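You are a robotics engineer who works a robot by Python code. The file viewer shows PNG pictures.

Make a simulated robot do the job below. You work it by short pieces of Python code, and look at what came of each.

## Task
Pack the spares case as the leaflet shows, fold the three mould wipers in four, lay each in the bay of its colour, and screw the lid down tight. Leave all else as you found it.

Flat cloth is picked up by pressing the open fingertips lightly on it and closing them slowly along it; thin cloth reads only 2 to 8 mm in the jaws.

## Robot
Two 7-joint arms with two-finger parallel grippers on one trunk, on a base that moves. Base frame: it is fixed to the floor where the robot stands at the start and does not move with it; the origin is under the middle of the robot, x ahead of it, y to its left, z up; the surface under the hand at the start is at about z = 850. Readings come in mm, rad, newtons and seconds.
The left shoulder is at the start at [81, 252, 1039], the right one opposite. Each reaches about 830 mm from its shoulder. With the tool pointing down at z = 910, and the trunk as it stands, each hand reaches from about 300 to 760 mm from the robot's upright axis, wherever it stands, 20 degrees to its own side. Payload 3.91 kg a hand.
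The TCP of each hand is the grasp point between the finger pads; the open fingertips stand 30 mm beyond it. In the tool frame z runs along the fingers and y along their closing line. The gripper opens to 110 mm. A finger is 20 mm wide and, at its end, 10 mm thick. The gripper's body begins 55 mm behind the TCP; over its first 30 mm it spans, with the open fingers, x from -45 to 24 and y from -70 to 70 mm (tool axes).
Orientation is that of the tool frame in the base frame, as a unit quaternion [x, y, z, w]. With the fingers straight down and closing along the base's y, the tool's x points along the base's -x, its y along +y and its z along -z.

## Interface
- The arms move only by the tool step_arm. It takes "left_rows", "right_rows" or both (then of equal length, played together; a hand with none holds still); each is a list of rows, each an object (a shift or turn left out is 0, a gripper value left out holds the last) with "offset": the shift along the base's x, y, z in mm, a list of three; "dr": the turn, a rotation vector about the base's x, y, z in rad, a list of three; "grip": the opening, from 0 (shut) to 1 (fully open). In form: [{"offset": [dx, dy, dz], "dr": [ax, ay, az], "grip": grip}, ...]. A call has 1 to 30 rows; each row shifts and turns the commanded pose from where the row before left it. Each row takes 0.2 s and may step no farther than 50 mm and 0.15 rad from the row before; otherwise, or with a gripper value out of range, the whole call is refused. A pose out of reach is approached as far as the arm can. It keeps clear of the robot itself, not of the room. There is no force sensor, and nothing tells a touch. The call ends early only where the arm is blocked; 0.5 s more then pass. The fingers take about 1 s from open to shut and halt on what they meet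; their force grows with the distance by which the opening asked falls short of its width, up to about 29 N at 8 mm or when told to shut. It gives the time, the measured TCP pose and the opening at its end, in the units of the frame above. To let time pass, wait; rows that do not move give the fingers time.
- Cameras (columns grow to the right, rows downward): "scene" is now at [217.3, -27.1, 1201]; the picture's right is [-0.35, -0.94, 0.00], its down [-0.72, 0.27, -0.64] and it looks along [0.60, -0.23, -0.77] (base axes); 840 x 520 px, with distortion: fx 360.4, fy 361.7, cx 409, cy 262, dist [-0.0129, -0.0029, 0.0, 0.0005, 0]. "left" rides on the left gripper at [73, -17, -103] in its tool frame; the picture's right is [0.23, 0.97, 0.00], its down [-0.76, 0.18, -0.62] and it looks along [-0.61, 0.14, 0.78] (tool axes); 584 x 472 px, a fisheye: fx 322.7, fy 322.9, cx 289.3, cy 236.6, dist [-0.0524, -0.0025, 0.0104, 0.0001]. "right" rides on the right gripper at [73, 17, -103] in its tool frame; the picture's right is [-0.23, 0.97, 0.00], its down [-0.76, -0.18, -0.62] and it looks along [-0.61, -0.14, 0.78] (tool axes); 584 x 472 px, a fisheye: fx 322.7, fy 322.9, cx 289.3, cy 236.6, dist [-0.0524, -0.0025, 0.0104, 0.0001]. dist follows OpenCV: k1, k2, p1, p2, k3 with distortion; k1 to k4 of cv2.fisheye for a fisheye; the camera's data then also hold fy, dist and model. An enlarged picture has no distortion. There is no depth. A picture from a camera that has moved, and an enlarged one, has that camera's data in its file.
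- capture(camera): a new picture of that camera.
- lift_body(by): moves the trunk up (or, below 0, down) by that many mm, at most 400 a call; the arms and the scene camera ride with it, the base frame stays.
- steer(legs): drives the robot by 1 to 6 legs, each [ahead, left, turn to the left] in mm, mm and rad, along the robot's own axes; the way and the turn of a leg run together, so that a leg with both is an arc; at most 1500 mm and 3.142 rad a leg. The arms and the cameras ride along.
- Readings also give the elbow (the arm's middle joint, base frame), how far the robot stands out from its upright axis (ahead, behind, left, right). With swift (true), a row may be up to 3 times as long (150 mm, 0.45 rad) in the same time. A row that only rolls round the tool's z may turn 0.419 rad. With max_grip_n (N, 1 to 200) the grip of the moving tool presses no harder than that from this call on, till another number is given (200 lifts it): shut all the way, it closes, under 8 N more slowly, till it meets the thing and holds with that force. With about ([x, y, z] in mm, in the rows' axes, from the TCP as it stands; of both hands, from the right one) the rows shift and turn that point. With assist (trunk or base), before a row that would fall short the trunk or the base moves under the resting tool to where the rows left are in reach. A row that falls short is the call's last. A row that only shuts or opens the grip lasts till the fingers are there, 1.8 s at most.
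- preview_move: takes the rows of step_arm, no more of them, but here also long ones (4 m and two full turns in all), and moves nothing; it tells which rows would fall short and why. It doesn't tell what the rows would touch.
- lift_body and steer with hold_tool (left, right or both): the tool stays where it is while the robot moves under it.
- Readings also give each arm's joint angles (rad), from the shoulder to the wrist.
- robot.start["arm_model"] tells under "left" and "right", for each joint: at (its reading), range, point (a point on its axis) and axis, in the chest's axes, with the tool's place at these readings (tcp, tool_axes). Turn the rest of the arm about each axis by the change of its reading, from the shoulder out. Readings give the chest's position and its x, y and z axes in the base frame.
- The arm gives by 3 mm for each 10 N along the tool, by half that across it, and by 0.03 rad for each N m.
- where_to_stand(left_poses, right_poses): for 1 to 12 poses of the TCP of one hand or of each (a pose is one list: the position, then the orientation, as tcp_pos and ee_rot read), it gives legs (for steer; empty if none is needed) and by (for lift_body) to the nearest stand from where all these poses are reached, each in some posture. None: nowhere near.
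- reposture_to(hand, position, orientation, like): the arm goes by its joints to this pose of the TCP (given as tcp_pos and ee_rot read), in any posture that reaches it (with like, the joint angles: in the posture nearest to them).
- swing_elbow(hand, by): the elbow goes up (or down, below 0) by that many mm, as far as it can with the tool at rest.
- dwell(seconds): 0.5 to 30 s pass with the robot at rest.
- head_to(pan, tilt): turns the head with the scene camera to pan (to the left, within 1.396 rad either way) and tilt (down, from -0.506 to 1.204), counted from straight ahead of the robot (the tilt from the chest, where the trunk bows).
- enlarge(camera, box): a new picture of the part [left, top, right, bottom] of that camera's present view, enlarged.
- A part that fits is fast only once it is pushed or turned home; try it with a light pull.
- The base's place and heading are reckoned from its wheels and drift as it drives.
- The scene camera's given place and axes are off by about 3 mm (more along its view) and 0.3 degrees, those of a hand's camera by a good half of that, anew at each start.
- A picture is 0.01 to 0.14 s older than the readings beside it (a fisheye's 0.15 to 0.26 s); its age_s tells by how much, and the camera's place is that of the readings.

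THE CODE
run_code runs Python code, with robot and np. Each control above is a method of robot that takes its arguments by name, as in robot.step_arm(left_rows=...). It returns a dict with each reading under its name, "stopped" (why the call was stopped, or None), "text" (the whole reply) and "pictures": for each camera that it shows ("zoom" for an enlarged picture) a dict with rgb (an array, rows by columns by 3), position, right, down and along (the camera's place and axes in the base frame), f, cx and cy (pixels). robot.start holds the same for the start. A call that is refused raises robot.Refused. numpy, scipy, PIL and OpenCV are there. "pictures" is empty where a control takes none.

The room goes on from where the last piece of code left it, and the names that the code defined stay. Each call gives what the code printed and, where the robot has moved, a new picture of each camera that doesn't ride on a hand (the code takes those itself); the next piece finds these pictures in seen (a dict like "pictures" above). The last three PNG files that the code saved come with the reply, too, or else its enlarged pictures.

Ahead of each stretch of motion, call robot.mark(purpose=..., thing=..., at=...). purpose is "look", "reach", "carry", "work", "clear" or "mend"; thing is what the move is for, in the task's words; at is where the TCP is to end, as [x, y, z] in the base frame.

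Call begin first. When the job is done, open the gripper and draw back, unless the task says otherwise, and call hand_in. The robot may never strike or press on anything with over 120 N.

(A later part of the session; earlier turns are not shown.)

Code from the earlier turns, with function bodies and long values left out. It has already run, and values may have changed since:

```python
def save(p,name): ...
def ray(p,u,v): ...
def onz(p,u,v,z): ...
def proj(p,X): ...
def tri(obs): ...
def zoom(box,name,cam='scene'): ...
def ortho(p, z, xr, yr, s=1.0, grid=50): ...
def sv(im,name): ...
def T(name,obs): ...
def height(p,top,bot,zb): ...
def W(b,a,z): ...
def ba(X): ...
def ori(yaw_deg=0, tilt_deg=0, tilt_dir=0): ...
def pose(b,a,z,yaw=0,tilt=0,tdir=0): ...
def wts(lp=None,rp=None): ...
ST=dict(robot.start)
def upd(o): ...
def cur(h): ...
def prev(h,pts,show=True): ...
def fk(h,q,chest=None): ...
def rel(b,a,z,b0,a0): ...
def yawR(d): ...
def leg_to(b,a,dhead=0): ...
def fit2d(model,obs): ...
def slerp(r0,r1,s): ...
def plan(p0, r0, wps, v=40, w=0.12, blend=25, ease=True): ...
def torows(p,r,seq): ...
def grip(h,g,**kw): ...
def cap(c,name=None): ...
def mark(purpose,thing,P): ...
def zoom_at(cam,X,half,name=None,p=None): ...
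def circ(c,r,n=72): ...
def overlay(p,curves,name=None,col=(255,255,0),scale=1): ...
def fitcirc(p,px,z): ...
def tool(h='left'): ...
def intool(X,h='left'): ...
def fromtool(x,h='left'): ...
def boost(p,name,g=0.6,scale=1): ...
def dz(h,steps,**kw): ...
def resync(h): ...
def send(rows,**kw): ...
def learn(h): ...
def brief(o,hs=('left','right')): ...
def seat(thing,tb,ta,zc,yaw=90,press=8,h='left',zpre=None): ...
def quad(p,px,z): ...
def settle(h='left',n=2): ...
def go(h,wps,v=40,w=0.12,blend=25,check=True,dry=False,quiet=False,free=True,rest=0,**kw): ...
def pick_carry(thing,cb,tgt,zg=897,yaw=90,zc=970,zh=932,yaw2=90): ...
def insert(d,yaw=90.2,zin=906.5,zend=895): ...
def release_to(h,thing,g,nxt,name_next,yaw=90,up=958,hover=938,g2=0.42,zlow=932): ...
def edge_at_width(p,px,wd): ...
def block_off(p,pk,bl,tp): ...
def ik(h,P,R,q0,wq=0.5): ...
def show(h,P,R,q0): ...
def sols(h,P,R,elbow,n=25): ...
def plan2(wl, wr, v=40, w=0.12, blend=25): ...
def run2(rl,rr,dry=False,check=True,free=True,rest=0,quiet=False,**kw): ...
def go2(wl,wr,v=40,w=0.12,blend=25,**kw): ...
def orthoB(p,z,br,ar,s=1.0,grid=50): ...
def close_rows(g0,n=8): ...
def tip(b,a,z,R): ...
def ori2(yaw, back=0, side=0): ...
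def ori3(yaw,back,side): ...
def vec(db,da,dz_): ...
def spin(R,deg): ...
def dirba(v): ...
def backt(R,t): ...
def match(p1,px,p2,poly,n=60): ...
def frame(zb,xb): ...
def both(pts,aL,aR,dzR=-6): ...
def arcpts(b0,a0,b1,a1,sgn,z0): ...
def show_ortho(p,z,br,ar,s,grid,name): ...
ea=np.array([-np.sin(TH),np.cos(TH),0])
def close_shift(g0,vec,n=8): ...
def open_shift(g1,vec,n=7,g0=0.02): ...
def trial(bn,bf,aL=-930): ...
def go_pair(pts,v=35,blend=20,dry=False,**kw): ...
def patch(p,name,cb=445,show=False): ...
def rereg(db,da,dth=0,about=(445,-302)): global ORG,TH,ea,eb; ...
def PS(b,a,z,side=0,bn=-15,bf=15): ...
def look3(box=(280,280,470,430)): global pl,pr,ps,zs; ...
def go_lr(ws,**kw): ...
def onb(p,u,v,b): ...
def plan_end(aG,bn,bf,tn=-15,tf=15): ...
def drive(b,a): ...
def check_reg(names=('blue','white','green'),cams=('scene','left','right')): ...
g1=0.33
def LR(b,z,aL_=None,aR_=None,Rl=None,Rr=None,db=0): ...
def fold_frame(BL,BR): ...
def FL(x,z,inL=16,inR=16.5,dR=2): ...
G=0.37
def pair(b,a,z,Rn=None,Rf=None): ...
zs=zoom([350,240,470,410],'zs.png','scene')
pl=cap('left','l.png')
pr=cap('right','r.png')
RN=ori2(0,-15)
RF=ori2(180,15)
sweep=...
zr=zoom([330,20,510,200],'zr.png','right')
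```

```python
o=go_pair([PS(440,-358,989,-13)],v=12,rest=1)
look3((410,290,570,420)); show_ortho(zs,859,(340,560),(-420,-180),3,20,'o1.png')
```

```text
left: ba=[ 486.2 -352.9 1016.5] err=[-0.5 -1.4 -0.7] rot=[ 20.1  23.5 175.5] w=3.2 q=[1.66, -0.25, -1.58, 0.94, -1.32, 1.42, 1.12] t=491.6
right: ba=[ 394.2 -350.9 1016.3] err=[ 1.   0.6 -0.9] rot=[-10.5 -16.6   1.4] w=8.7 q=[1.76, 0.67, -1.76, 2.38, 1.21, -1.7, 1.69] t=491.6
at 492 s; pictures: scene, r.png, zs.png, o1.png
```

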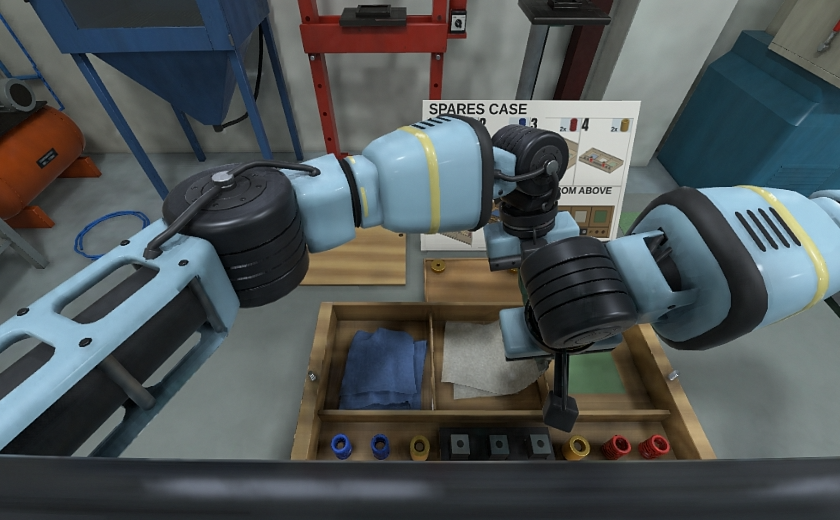

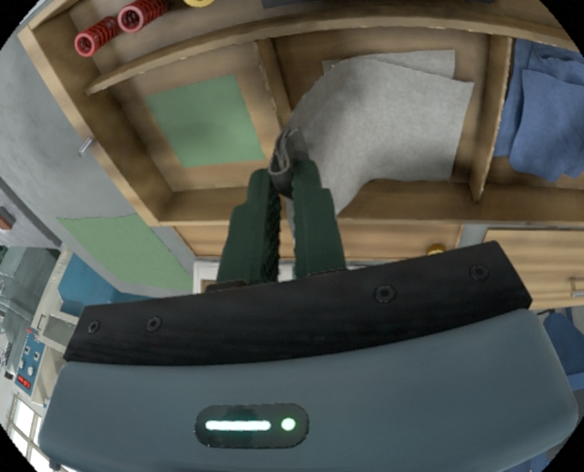

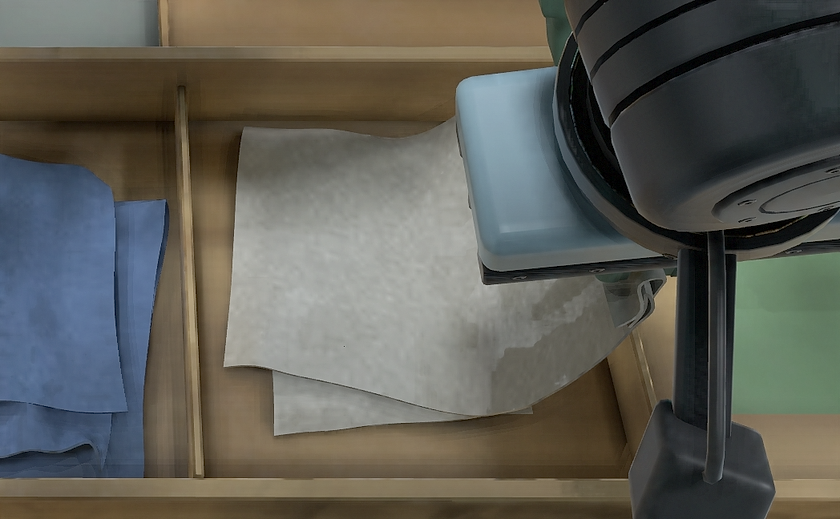

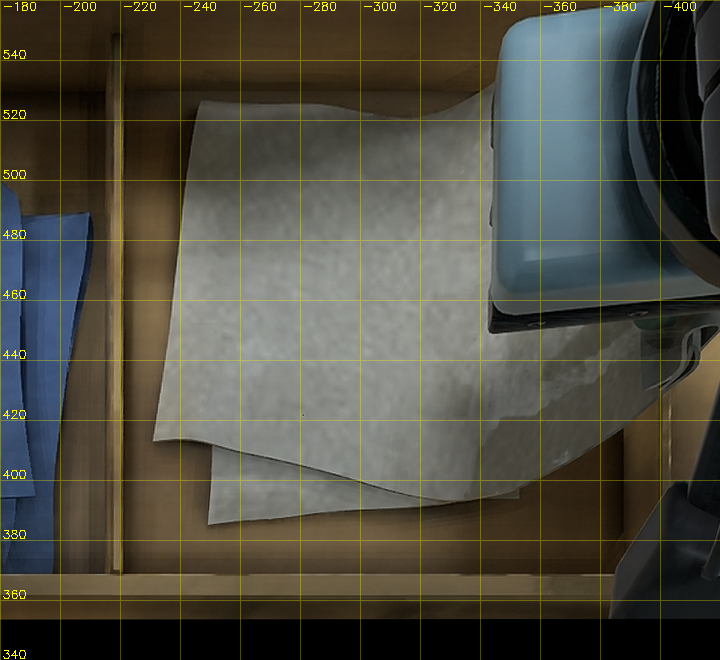

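```python
back=[PS(446,-371,952,-13),PS(449,-371,929,-13),PS(453,-343,919,-9,-15,14),PS(456,-314,897,-4,-16,13),PS(457,-293,877,0.7,-16,13)]
o=go_pair(back,v=18,blend=10,rest=1)
look3((410,290,570,420)); show_ortho(pl,862,(340,560),(-420,-180),3,20,'o2.png'); show_ortho(pr,862,(340,560),(-420,-180),3,20,'o3.png')
```

```text
11 rows; PREVIEW: left hand would fall short: row 4 (row 4: the arm would meet the robot's body; short by 14.0 mm and 0.0 rad; another posture of the arm reaches the last pose; with assist the robot looks for a place from which the rows are in reach)
Traceback (most recent call last):
  File "code190", line 3, in <module>
    o=go_pair(back,v=18,blend=10,rest=1)
  File "code131", line 8, in go_pair
    return go2([w[0] for w in ws],[w[1] for w in ws],v=v,blend=blend,dry=dry,**kw)
  File "code56", line 31, in go2
    rl,rr=plan2(wl,wr,v,w,blend); return run2(rl,rr,**kw)
                                         ~~~~^^^^^^^^^^^^
  File "code56", line 25, in run2
    raise RuntimeError('not in reach')
RuntimeError: not in reach
at 492 s; pictures: scene
```

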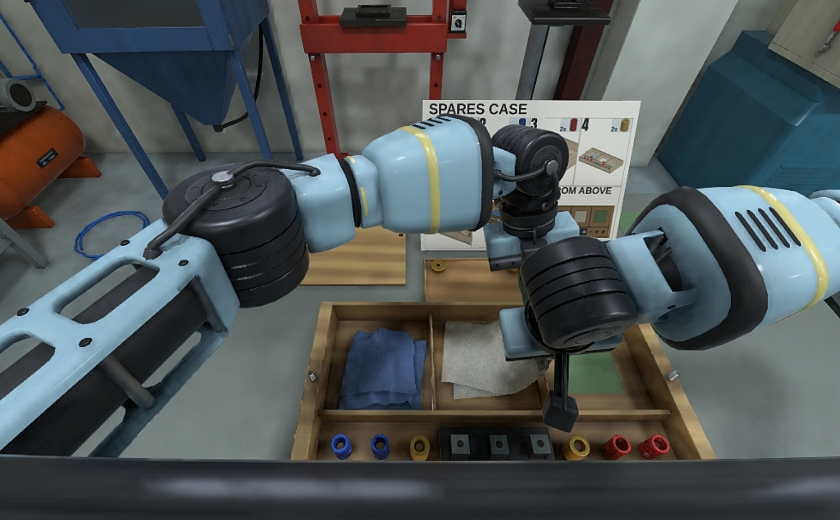

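```python
back=[PS(444,-371,952,-18),PS(446,-371,929,-18),PS(452,-343,919,-12,-15,14),PS(456,-314,897,-5,-16,13),PS(457,-293,877,0.7,-16,13)]
o=go_pair(back,v=18,blend=10,rest=1)
look3((410,290,570,420)); show_ortho(pl,862,(340,560),(-420,-180),3,20,'o2.png'); show_ortho(pr,862,(340,560),(-420,-180),3,20,'o3.png')
```

```text
left: ba=[ 502.5 -292.8  905.8] err=[-0.3  0.5 -0.4] rot=[ -20.6   -2.1 -178.6] w=3.3 q=[1.53, -0.27, -1.77, 0.79, -1.44, 1.44, 1.06] t=494.1
right: ba=[ 410.3 -294.6  904.7] err=[ 0.6 -1.3 -1.1] rot=[  3.1 -15.8  -0. ] w=8.8 q=[1.5, 0.6, -1.85, 2.19, 0.85, -1.38, 1.72] t=494.1
at 494 s; pictures: scene, zs.png, o2.png, o3.png
```

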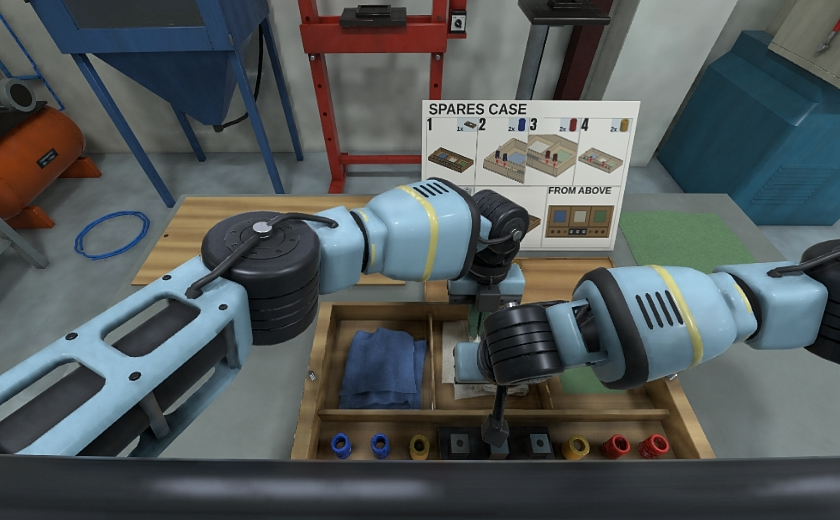

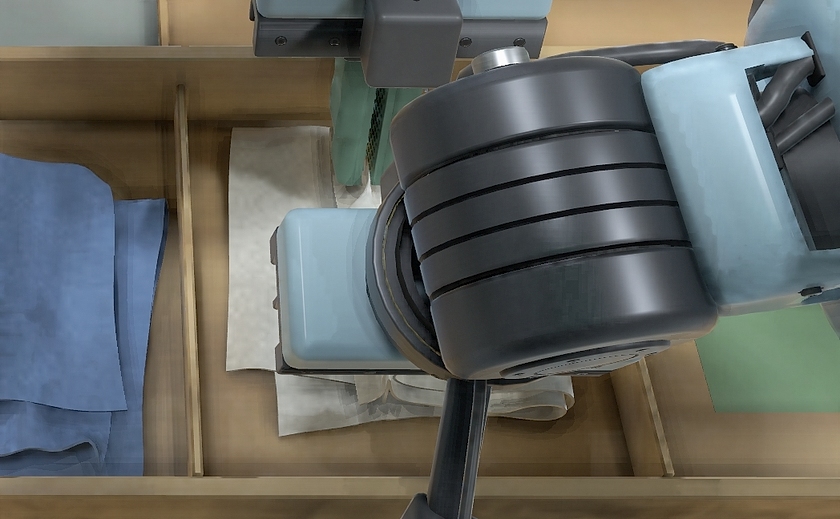

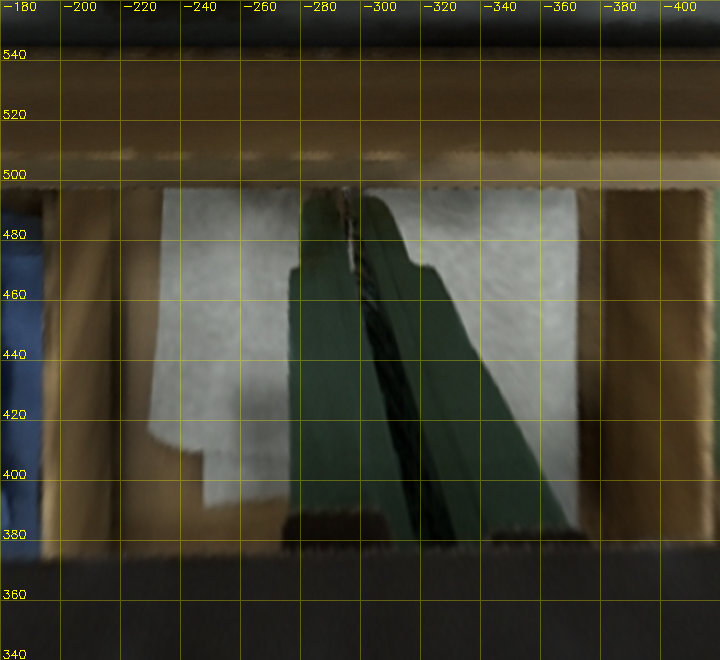

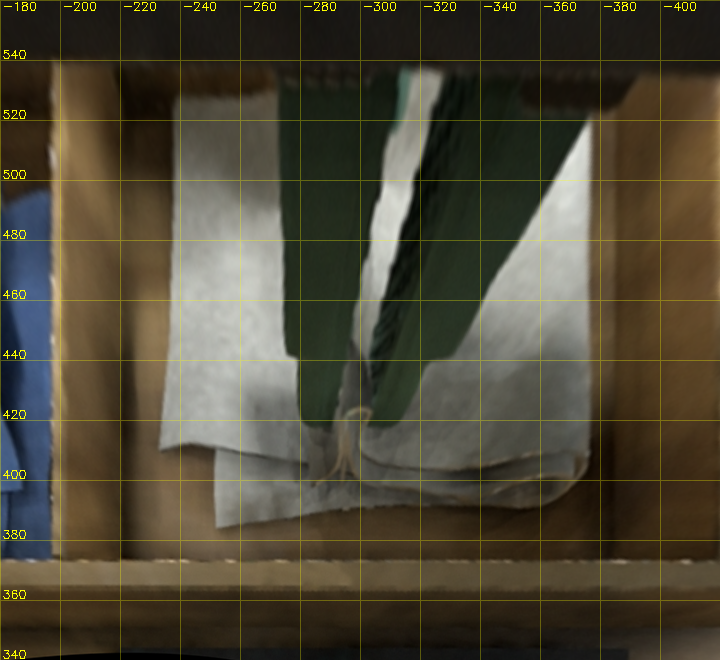

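```python
o=go_pair([PS(457,-286,876,0.7,-16,13),PS(457,-288,862,0.7,-16,13)],v=8,blend=2,free=False,check=False,rest=1)
o=run2(open_shift(0.44,ea*22.5,7,0.03),open_shift(0.44,ea*20,7,0.08),check=False,free=False,rest=1)
look3((410,290,570,420))
```

```text
left: ba=[ 502.4 -289.7  893.5] err=[-0.4 -1.3  2.3] rot=[ -20.6   -2.1 -178.8] w=3.3 q=[1.51, -0.27, -1.78, 0.78, -1.44, 1.42, 1.04] t=495.3
right: ba=[ 410.4 -285.8  893.9] err=[0.7 2.6 3.1] rot=[  3.3 -15.9   0.1] w=8.9 q=[1.47, 0.57, -1.85, 2.16, 0.83, -1.38, 1.73] t=495.3
left: ba=[ 500.5 -267.6  892.8] err=[-2.2 -1.7  1.6] rot=[ 20.2   2.2 178.8] w=48.8 q=[1.52, -0.18, -1.78, 0.92, -1.46, 1.4, 1.09] t=497.3
right: ba=[ 410.1 -269.   894.2] err=[ 0.4 -0.7  3.4] rot=[  2.7 -16.1  -0. ] w=48.4 q=[1.48, 0.51, -1.86, 2.13, 0.84, -1.4, 1.76] t=497.3
at 497 s; pictures: scene, l.png, r.png, zs.png
```

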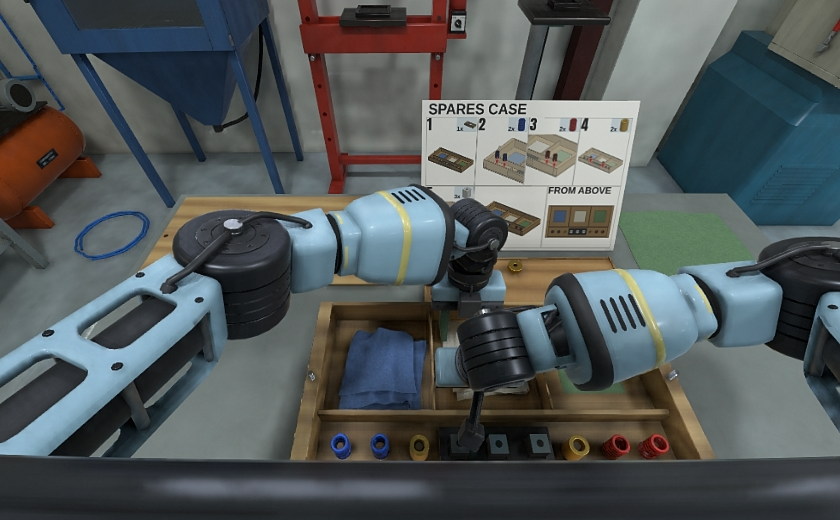

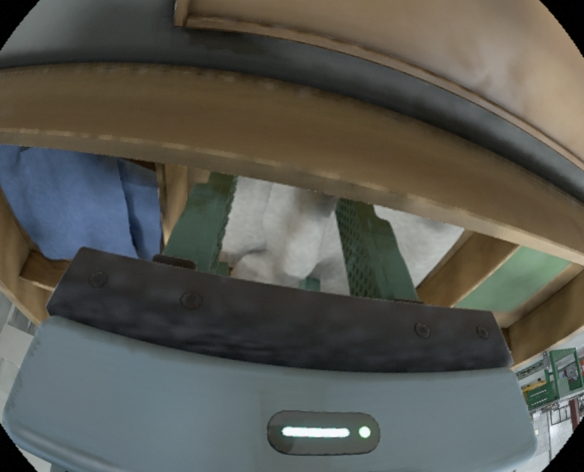

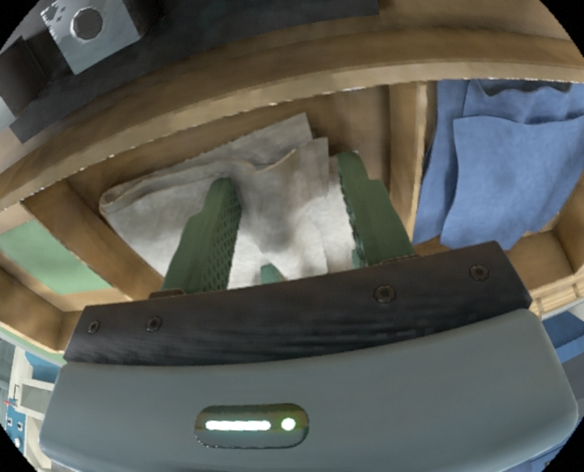

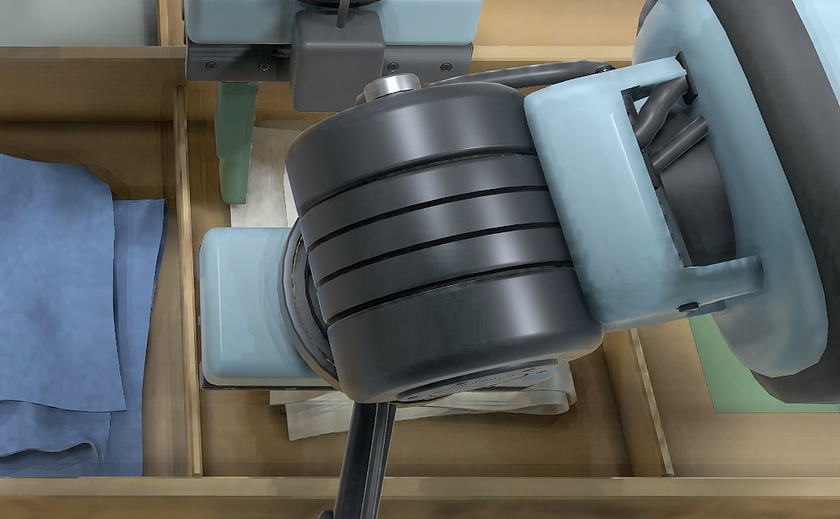

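```python
RL=ori(90); RR=ori(90)
a0=ba(np.r_[ST['robot x, y, heading'][:2],0])[1]; print(a0)
wl=[tip(496,-267,900,ori2(180,13)),tip(500,-255,950,RF),tip(490,-160,990,ori3(135,8,0))+(g1,),tip(470,a0+115,990,RL)]
wr=[tip(418,-268,900,RN),tip(410,-275,950,RN),tip(420,-300,990,ori3(40,-8,0))+(g1,),tip(470,a0-125,990,RR)]
mark('clear','white wiper',tip(470,a0+115,990,RL)[0])
o=go2(wl,wr,v=32,w=0.145,blend=20,rest=1)
pl=cap('left'); pr=cap('right')
zr=zoom_at('right',W(450,-302,865),170,'zr.png',pr); boost(zr,'zr.png',0.7)
zs=zoom([410,290,570,420],'zs.png','scene'); boost(zs,'zs.png',0.7)
show_ortho(pr,866,(340,560),(-420,-180),3,20,'o2.png')
```

```text
-179.83280056749183
left: ba=[ 470.6  -63.8 1018.9] err=[ 0.6  1.  -1.1] rot=[ 0.  -0.3 90.1] w=36.6 q=[1.77, 0.57, -1.7, 1.93, -1.61, 1.46, -0.21] t=500.8
right: ba=[ 468.6 -304.4 1020.2] err=[-1.4  0.4  0.2] rot=[-0.  -0.  90.3] w=35.9 q=[1.8, 0.6, -1.73, 1.94, 1.55, -1.44, -0.23] t=500.8
at 501 s; pictures: scene, zr.png, zs.png, o2.png
```

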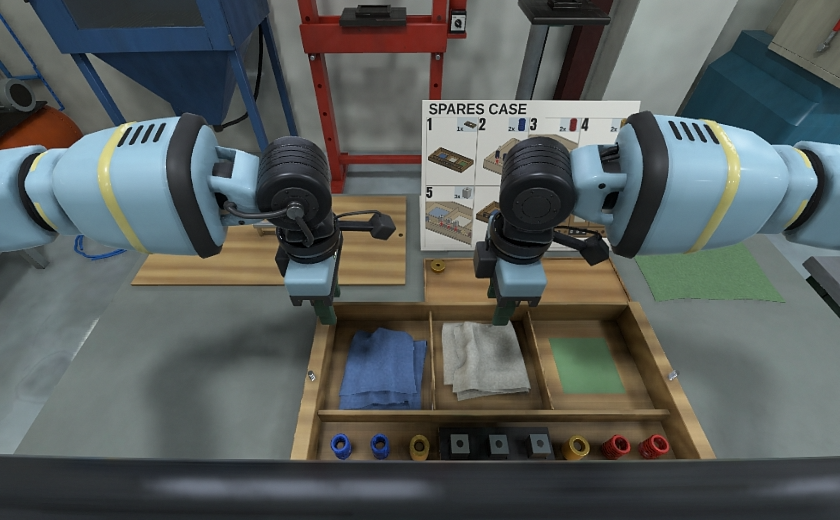

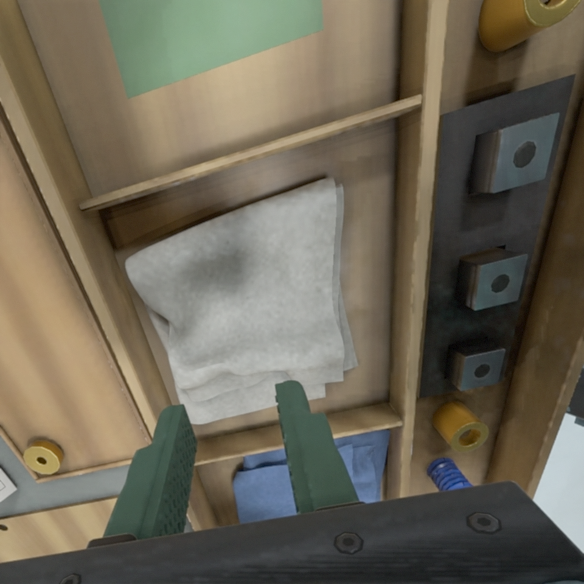

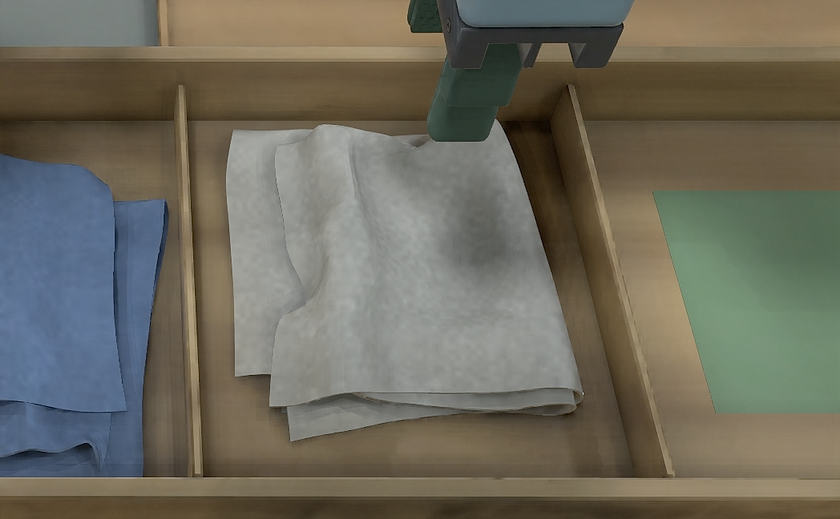

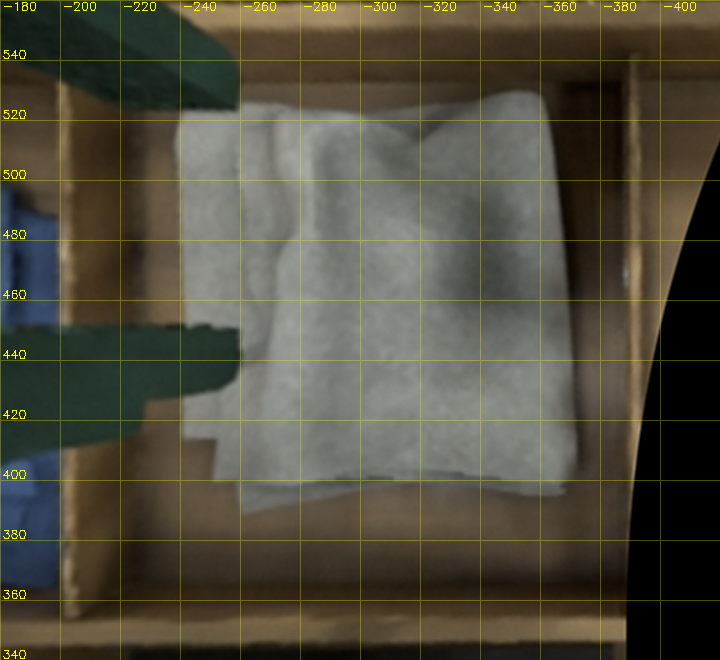

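```python
mark('reach','green wiper',W(603,-792,881))
drive(58,-733)
reg=check_reg(('green',))
ps=cap('scene'); pl=cap('left'); pr=cap('right')
show_ortho(pl,852,(500,870),(-850,-600),2.2,20,'o2.png'); show_ortho(pr,852,(500,870),(-1000,-750),2.2,20,'o3.png')
```

```text
leg [  -3.4 -553.3    0. ] None base [  58.6 -745.3    0. ]
scene green [ 444.2 -490.4   99.3   99.1    0.4    1. ] [ -0. -12.]
db,da,dth [ -0. -12.  -0.]
at 506 s; pictures: scene, o2.png, o3.png
```

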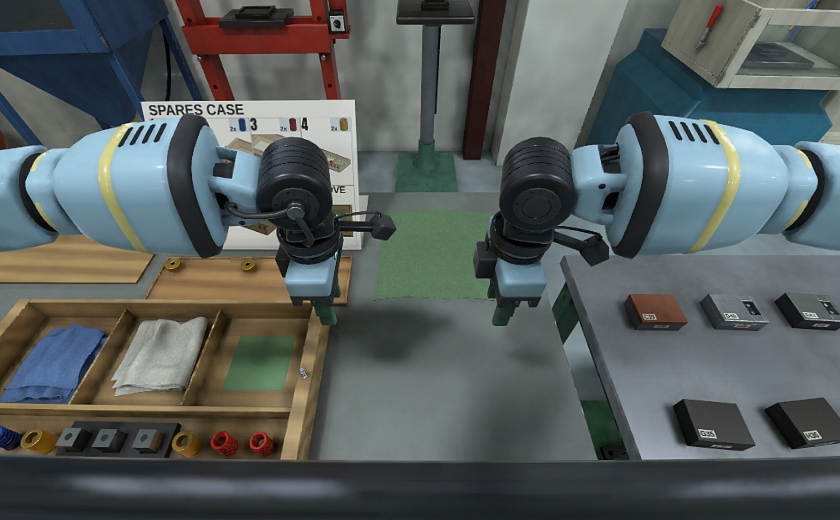

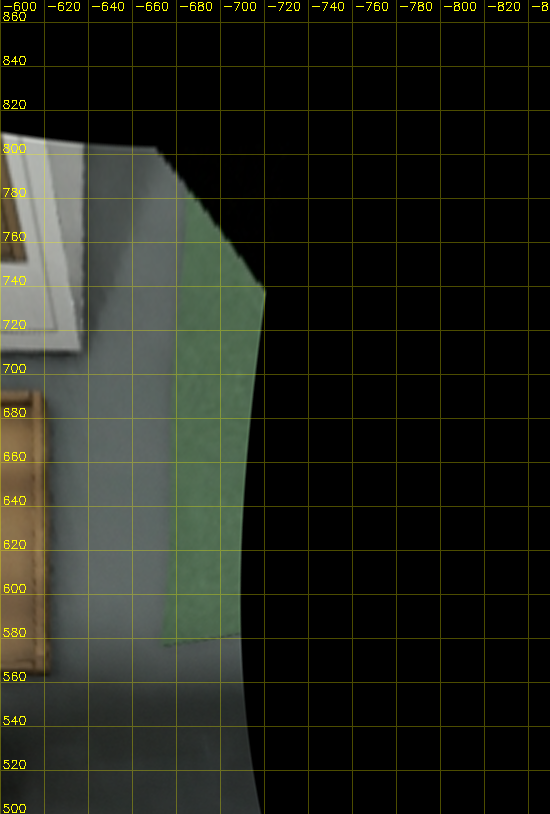

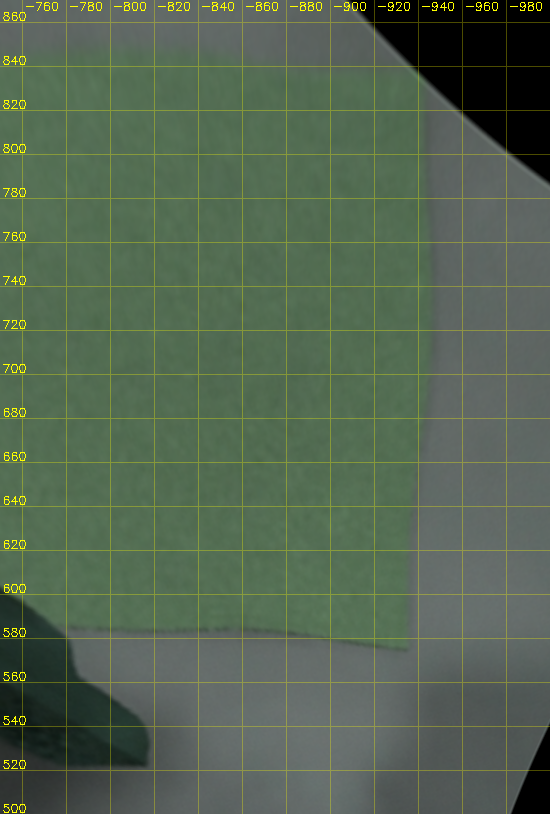

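```python
rereg(*reg); RL=ori(90); RR=ori(90)
aL,aR=-679,-907
o=go2([tip(590,aL+3,915,RL),tip(608,aL,885,RL),tip(608,aL,864,RL)],[tip(588,aR+3,915,RR),tip(605,aR,885,RR),tip(605,aR,864,RR)],v=32,blend=12,rest=1)
pl=cap('left'); pr=cap('right')
show_ortho(pl,852,(550,670),(-745,-635),5,10,'o2.png'); show_ortho(pr,852,(550,670),(-960,-850),5,10,'o3.png')
```

```text
left: ba=[ 608.2 -679.6  892.3] err=[ 0.2 -0.6 -1.7] rot=[ 0.  -0.1 90.3] w=36.6 q=[1.54, 0.12, -1.73, 0.99, -1.66, 1.3, -0.67] t=508.0
right: ba=[ 604.8 -906.3  893.7] err=[-0.2  0.7 -0.3] rot=[-0.  -0.  90.2] w=35.9 q=[1.56, 0.43, -1.75, 1.21, 1.49, -1.26, -0.77] t=508.0
at 508 s; pictures: scene, o2.png, o3.png
```

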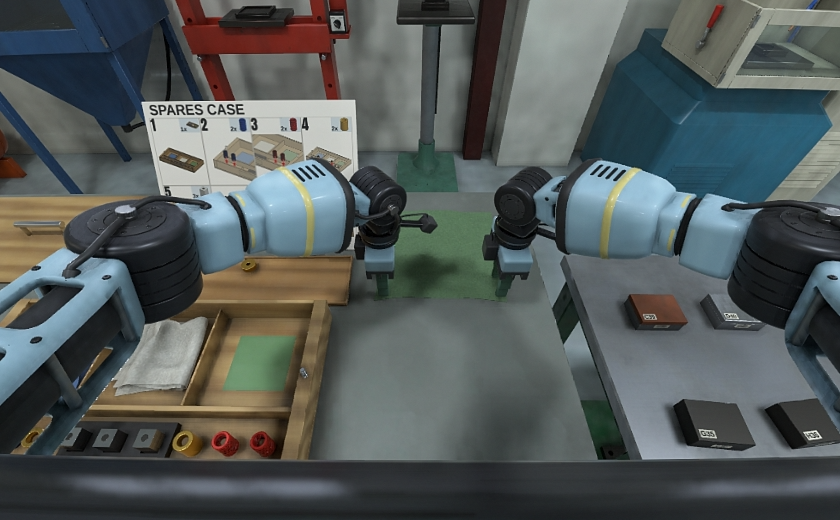

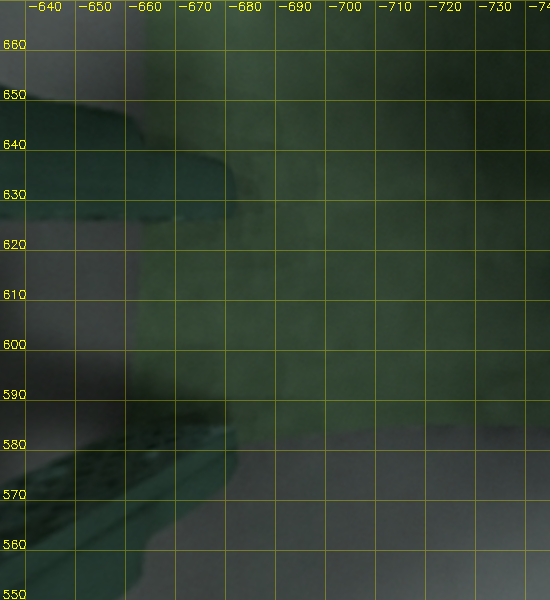

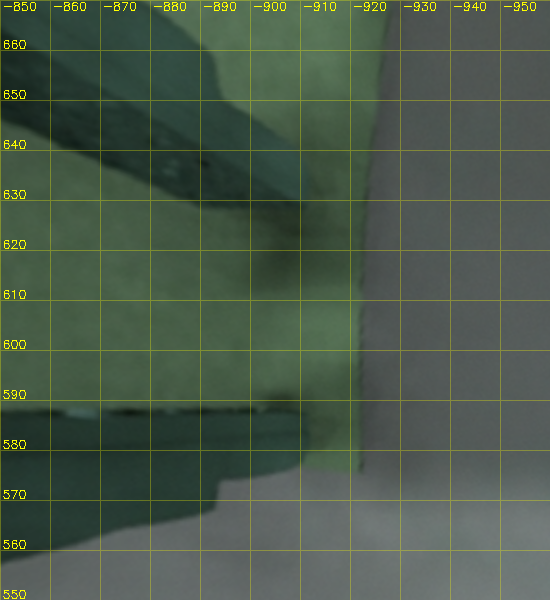

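```python
o=go2([tip(609.5,aL,848.7,RL)],[tip(606,aR,848.7,RR)],v=8,blend=1,free=False,check=False,quiet=True,rest=1)
o=run2(close_rows(g1),close_rows(g1),check=False,free=False,rest=1)
assert ST['left_width']>1 and ST['right_width']>1
aL,aR=-680,-906
mark('work','green wiper',tip(432,-793,853,RL)[0])
o=go_lr([LR(602,878,db=-3),LR(470,990),LR(385,1065),LR(360,1090)],v=34,blend=25,rest=3)
z3=zoom([330,250,590,430],'z3.png','scene')
```

```text
left: ba=[ 607.4 -678.7  881.7] err=[-2.1  0.3  3. ] rot=[-0.4  0.1 89.5] w=2.4 q=[1.52, 0.12, -1.73, 0.96, -1.66, 1.28, -0.7] t=512.5
right: ba=[ 606.9 -905.8  881. ] err=[0.9 1.2 2.3] rot=[ 0.  -0.4 90.1] w=2.3 q=[1.55, 0.42, -1.78, 1.18, 1.5, -1.23, -0.78] t=512.5
left: ba=[ 358.8 -680.5 1120.3] err=[-1.2 -0.5  0.3] rot=[-0.3  0.1 89.7] w=2.4 q=[1.92, 0.42, -1.52, 2.17, -1.38, 1.58, 0.18] t=515.6
right: ba=[ 360.6 -904.5 1118.6] err=[ 0.6  1.5 -1.4] rot=[ 0.  -0.3 90.1] w=2.3 q=[1.99, 0.84, -1.58, 2.36, 1.79, -1.57, -0.05] t=515.6
at 516 s; pictures: scene, z3.png
```

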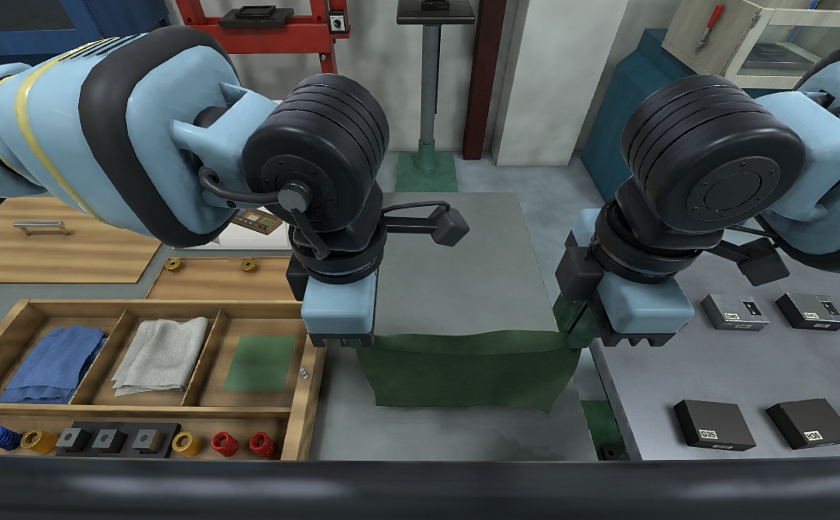

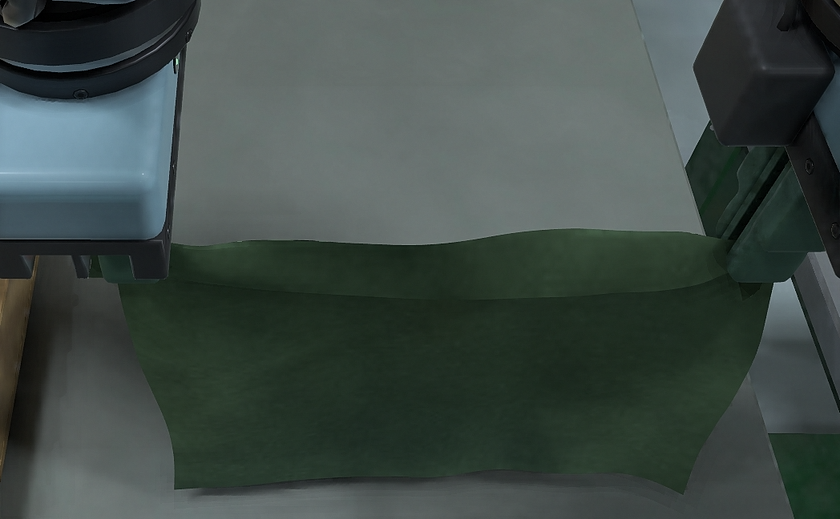

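```python
o=go_lr([LR(372,1070),LR(412,1040),LR(470,1006),LR(525,982)],v=24,blend=15,rest=1)
pl=cap('left'); pr=cap('right'); z3=zoom([345,280,575,422],'z3.png','scene'); show_ortho(z3,852,(350,600),(-965,-635),2.5,20,'o1.png')
show_ortho(pl,852,(360,500),(-740,-640),4,10,'o2.png'); show_ortho(pr,852,(360,500),(-960,-860),4,10,'o3.png')
```

```text
left: ba=[ 523.5 -680.1 1013.7] err=[-1.5 -0.1  1.7] rot=[-0.3 -0.  89.7] w=2.4 q=[1.74, 0.33, -1.66, 1.58, -1.6, 1.47, -0.32] t=521.1
right: ba=[ 525.4 -906.  1012.4] err=[0.4 0.  0.4] rot=[ 0.1 -0.1 90.1] w=2.3 q=[1.78, 0.65, -1.72, 1.74, 1.56, -1.43, -0.49] t=521.1
at 521 s; pictures: scene, o1.png, o2.png, o3.png
```

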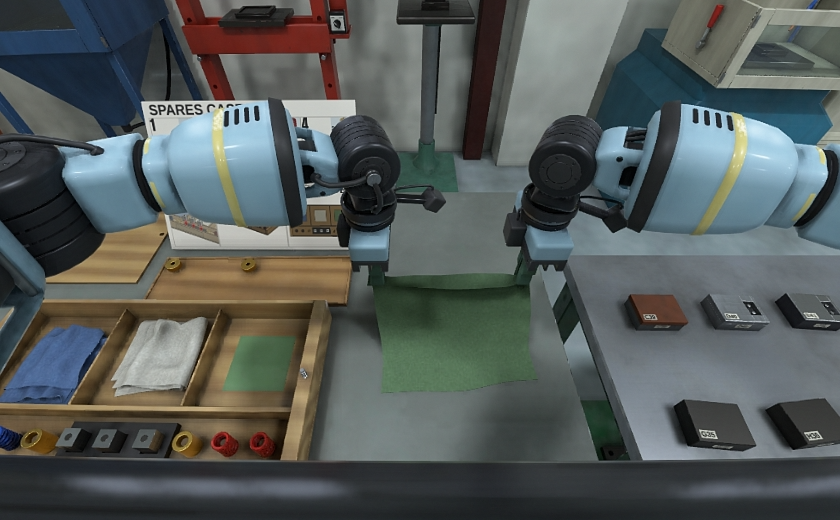

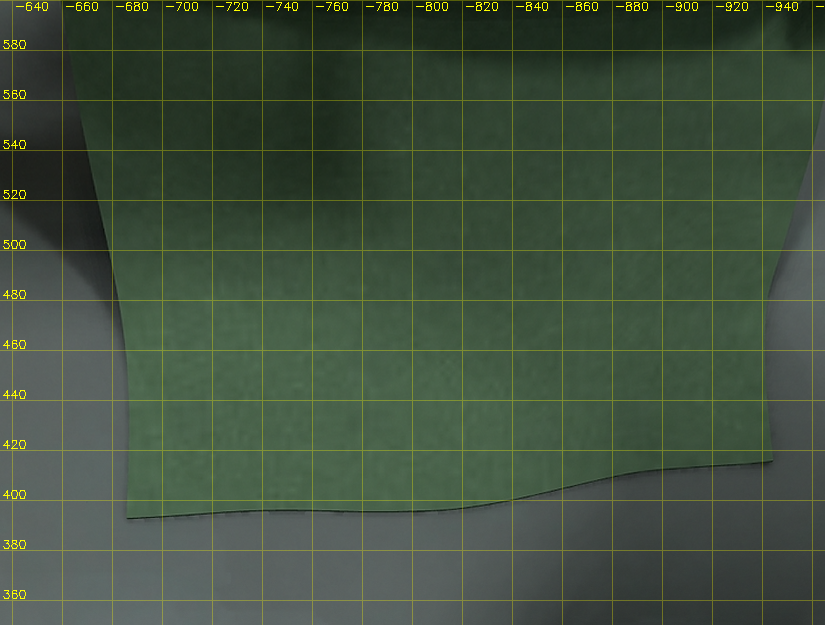

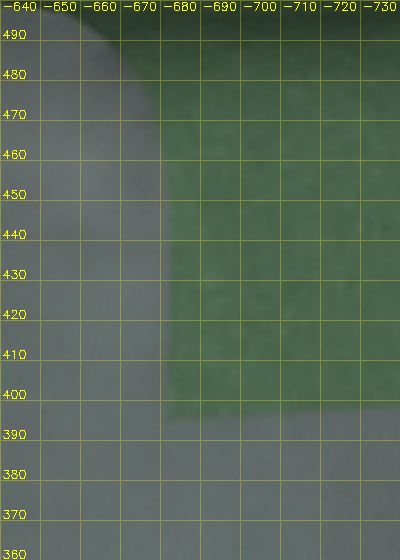

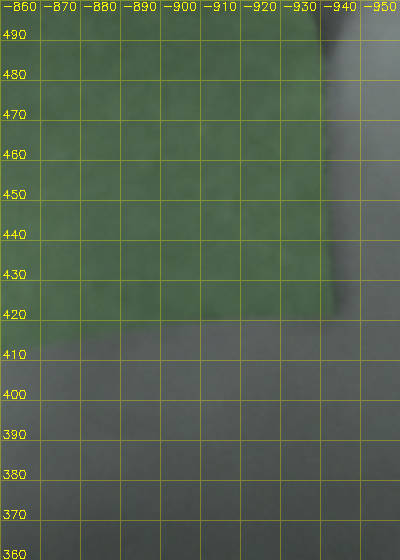

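```python
Rq=ori2(96,0.7)
wl=[tip(531,-692,954,Rq),tip(530,-695,930,Rq),tip(500,-698,923,Rq),tip(470,-701,900,Rq),tip(456,-703,876,Rq)]
wr=[tip(548,-918,950,Rq),tip(552,-922,925,Rq),tip(523,-925,919,Rq),tip(494,-928,898,Rq),tip(481,-930,876,Rq)]
o=go2(wl,wr,v=20,blend=12,rest=1)
pl=cap('left'); pr=cap('right'); z3=zoom([345,280,575,422],'z3.png','scene'); show_ortho(z3,852,(350,600),(-965,-635),2.5,20,'o1.png')
show_ortho(pl,853,(370,570),(-770,-650),3,10,'o2.png'); show_ortho(pr,853,(380,580),(-980,-860),3,10,'o3.png')
```

```text
left: ba=[ 455.8 -702.3  905.1] err=[-0.5  0.7 -0.9] rot=[ 0.7  0.7 96. ] w=2.4 q=[1.57, 0.29, -1.8, 1.69, -1.77, 1.32, -0.02] t=523.5
right: ba=[ 482.7 -929.5  906.4] err=[1.3 0.5 0.4] rot=[ 0.7  0.7 95.9] w=2.3 q=[1.6, 0.72, -1.82, 1.82, 1.37, -1.26, -0.53] t=523.5
at 524 s; pictures: scene, o1.png, o2.png, o3.png
```

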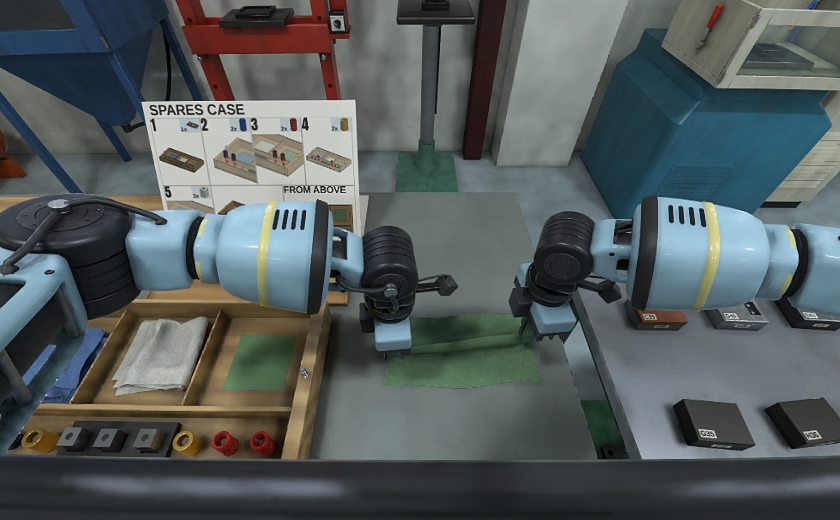

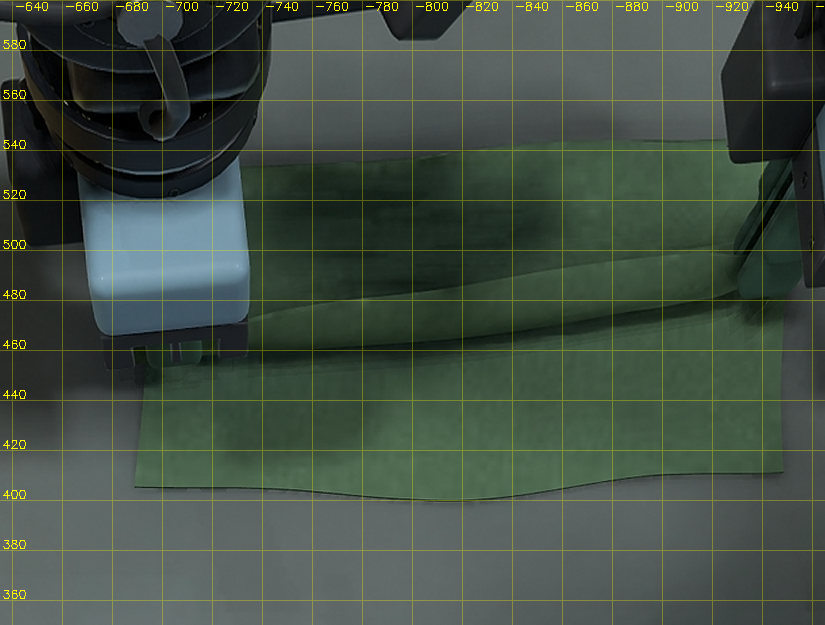

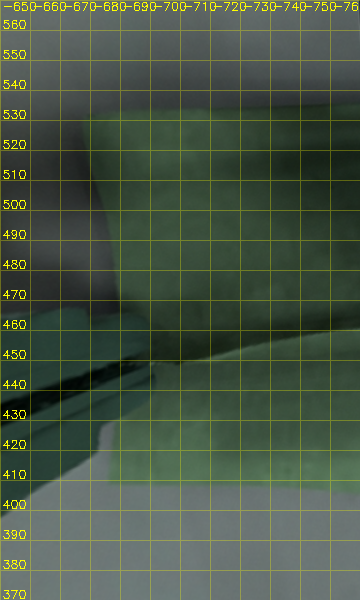

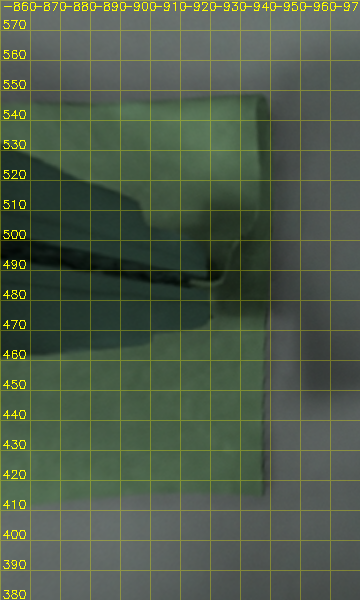

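```python
Rq=ori2(94.5,0.8)
o=go2([tip(449.5,-707.5,868,Rq),tip(449.5,-708,850.3,Rq)],[tip(469,-935.5,868,Rq),tip(469,-936,850.3,Rq)],v=10,w=0.1,blend=3,free=False,check=False,rest=1)
uu=W(np.cos(np.radians(4.5)),np.sin(np.radians(4.5)),0)-W(0,0,0)
o=run2(open_shift(0.40,-uu*20.5),open_shift(0.40,-uu*20.5),check=False,free=False,rest=1)
pl=cap('left'); pr=cap('right'); z3=zoom([345,280,575,422],'z3.png','scene'); show_ortho(z3,853,(350,600),(-965,-635),2.5,20,'o1.png')
z1=zoom_at('left',W(430,-708,853),110,'z1.png',pl); z2=zoom_at('right',W(448,-936,853),110,'z2.png',pr); boost(z1,'z1.png',0.7); boost(z2,'z2.png',0.7)
```

```text
left: ba=[ 449.3 -709.6  883. ] err=[-0.6 -1.6  2.7] rot=[ 0.6  0.7 94.6] w=2.4 q=[1.53, 0.26, -1.82, 1.66, -1.81, 1.29, -0.03] t=524.9
right: ba=[ 470.1 -935.2  883.1] err=[0.7 0.8 2.8] rot=[ 0.3  0.8 94.6] w=2.3 q=[1.57, 0.73, -1.86, 1.83, 1.32, -1.22, -0.49] t=524.9
left: ba=[ 429.1 -709.1  881.8] err=[-0.3  0.5  1.5] rot=[ 0.3  0.  94.2] w=44.0 q=[1.53, 0.27, -1.84, 1.74, -1.85, 1.3, 0.04] t=527.6
right: ba=[ 447.7 -938.3  883.6] err=[-1.3 -0.7  3.3] rot=[ 0.2  0.3 94.4] w=46.9 q=[1.56, 0.77, -1.87, 1.92, 1.28, -1.22, -0.43] t=527.6
at 528 s; pictures: scene, o1.png, z1.png, z2.png
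```

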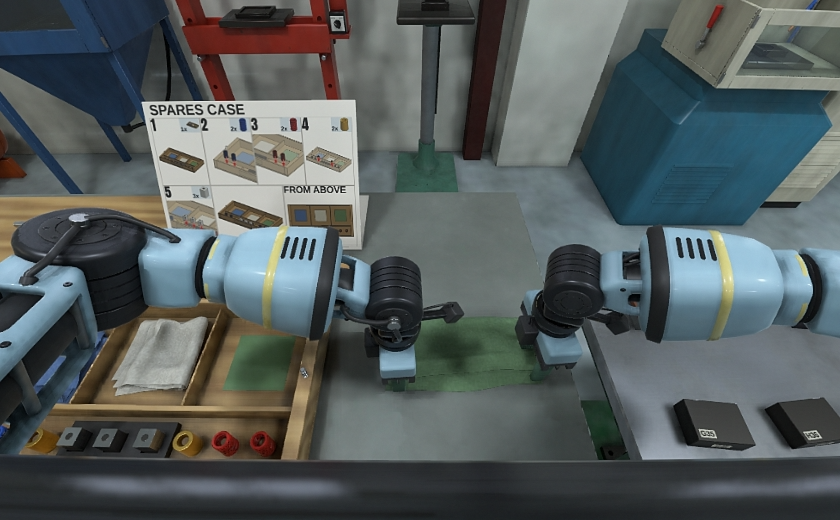

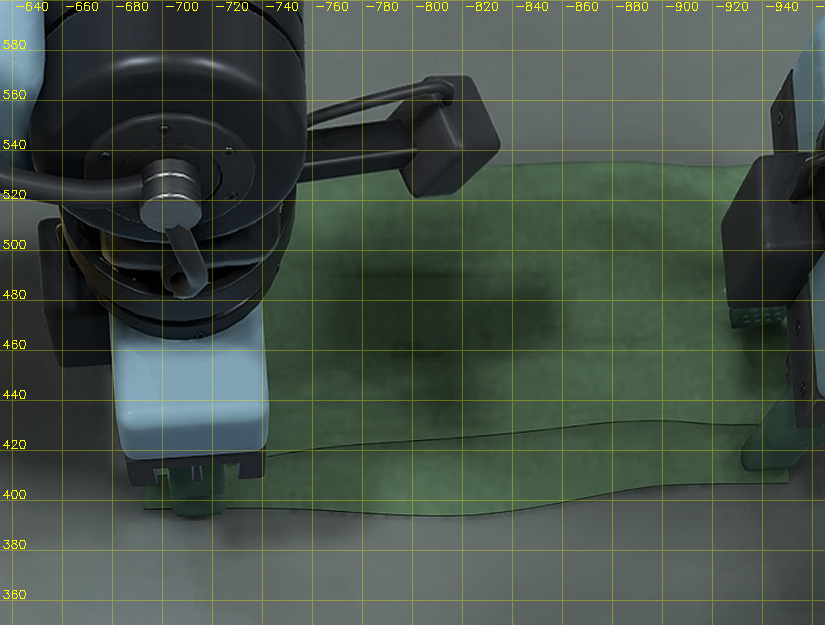

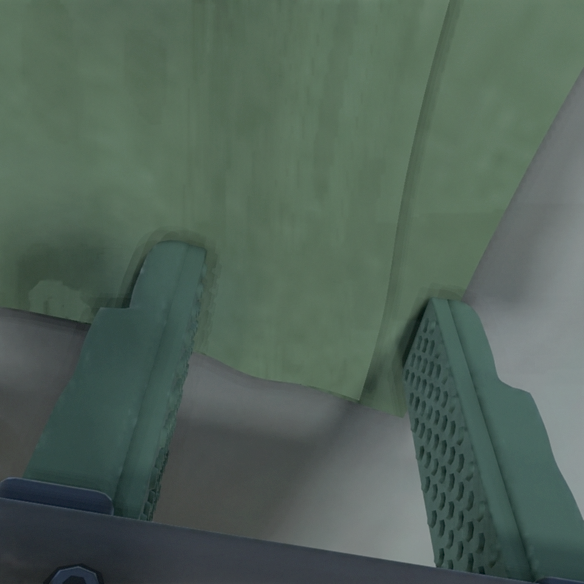

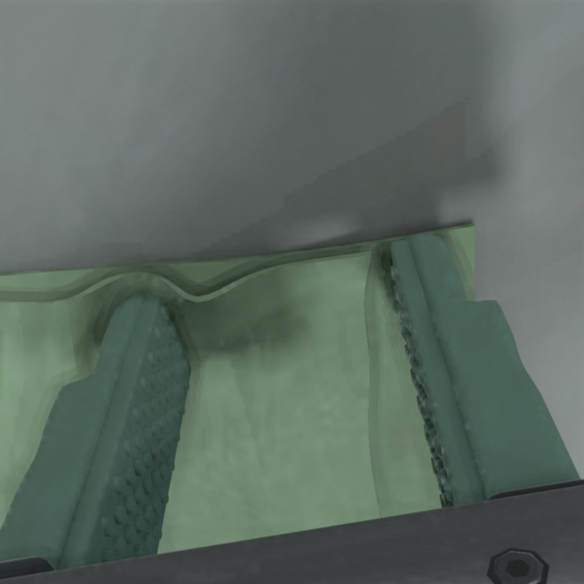

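```python
RN=ori2(0,-15); RF=ori2(180,15); aG=-724
wl=[tip(429,-709.5,885,Rq),tip(478,-695,925,ori3(130,8,0))+(G,),tip(506,aG+8,910,ori2(172,15)),tip(506,aG,885,RF),tip(506,aG,866,RF)]
wr=[tip(448,-938,890,Rq),tip(432,-885,935,ori3(50,-8,0))+(G,),tip(431,aG-60,915,ori2(10,-15)),tip(431,aG,885,RN),tip(431,aG,866,RN)]
mark('reach','green wiper',tip(468,aG,852,RN)[0])
o=go2(wl,wr,v=30,w=0.145,blend=15,rest=1)
pl=cap('left'); pr=cap('right')
show_ortho(pl,854,(370,570),(-970,-650),2.5,20,'o2.png'); show_ortho(pr,854,(370,570),(-970,-650),2.5,20,'o3.png'); boost(pr,'r.png',0.7)
```

```text
left: ba=[ 513.  -723.8  894.8] err=[-0.8  0.2 -0.2] rot=[ 23.5   3.7 178.4] w=40.7 q=[1.5, 0.1, -1.7, 1.14, -1.52, 1.46, 1.04] t=531.4
right: ba=[ 423.6 -724.6  895.2] err=[ 0.3 -0.6  0.2] rot=[  2.2 -14.7  -0.1] w=40.7 q=[1.38, 0.23, -1.7, 1.87, 0.89, -1.51, 1.7] t=531.4
at 531 s; pictures: scene, o2.png, o3.png, r.png
```

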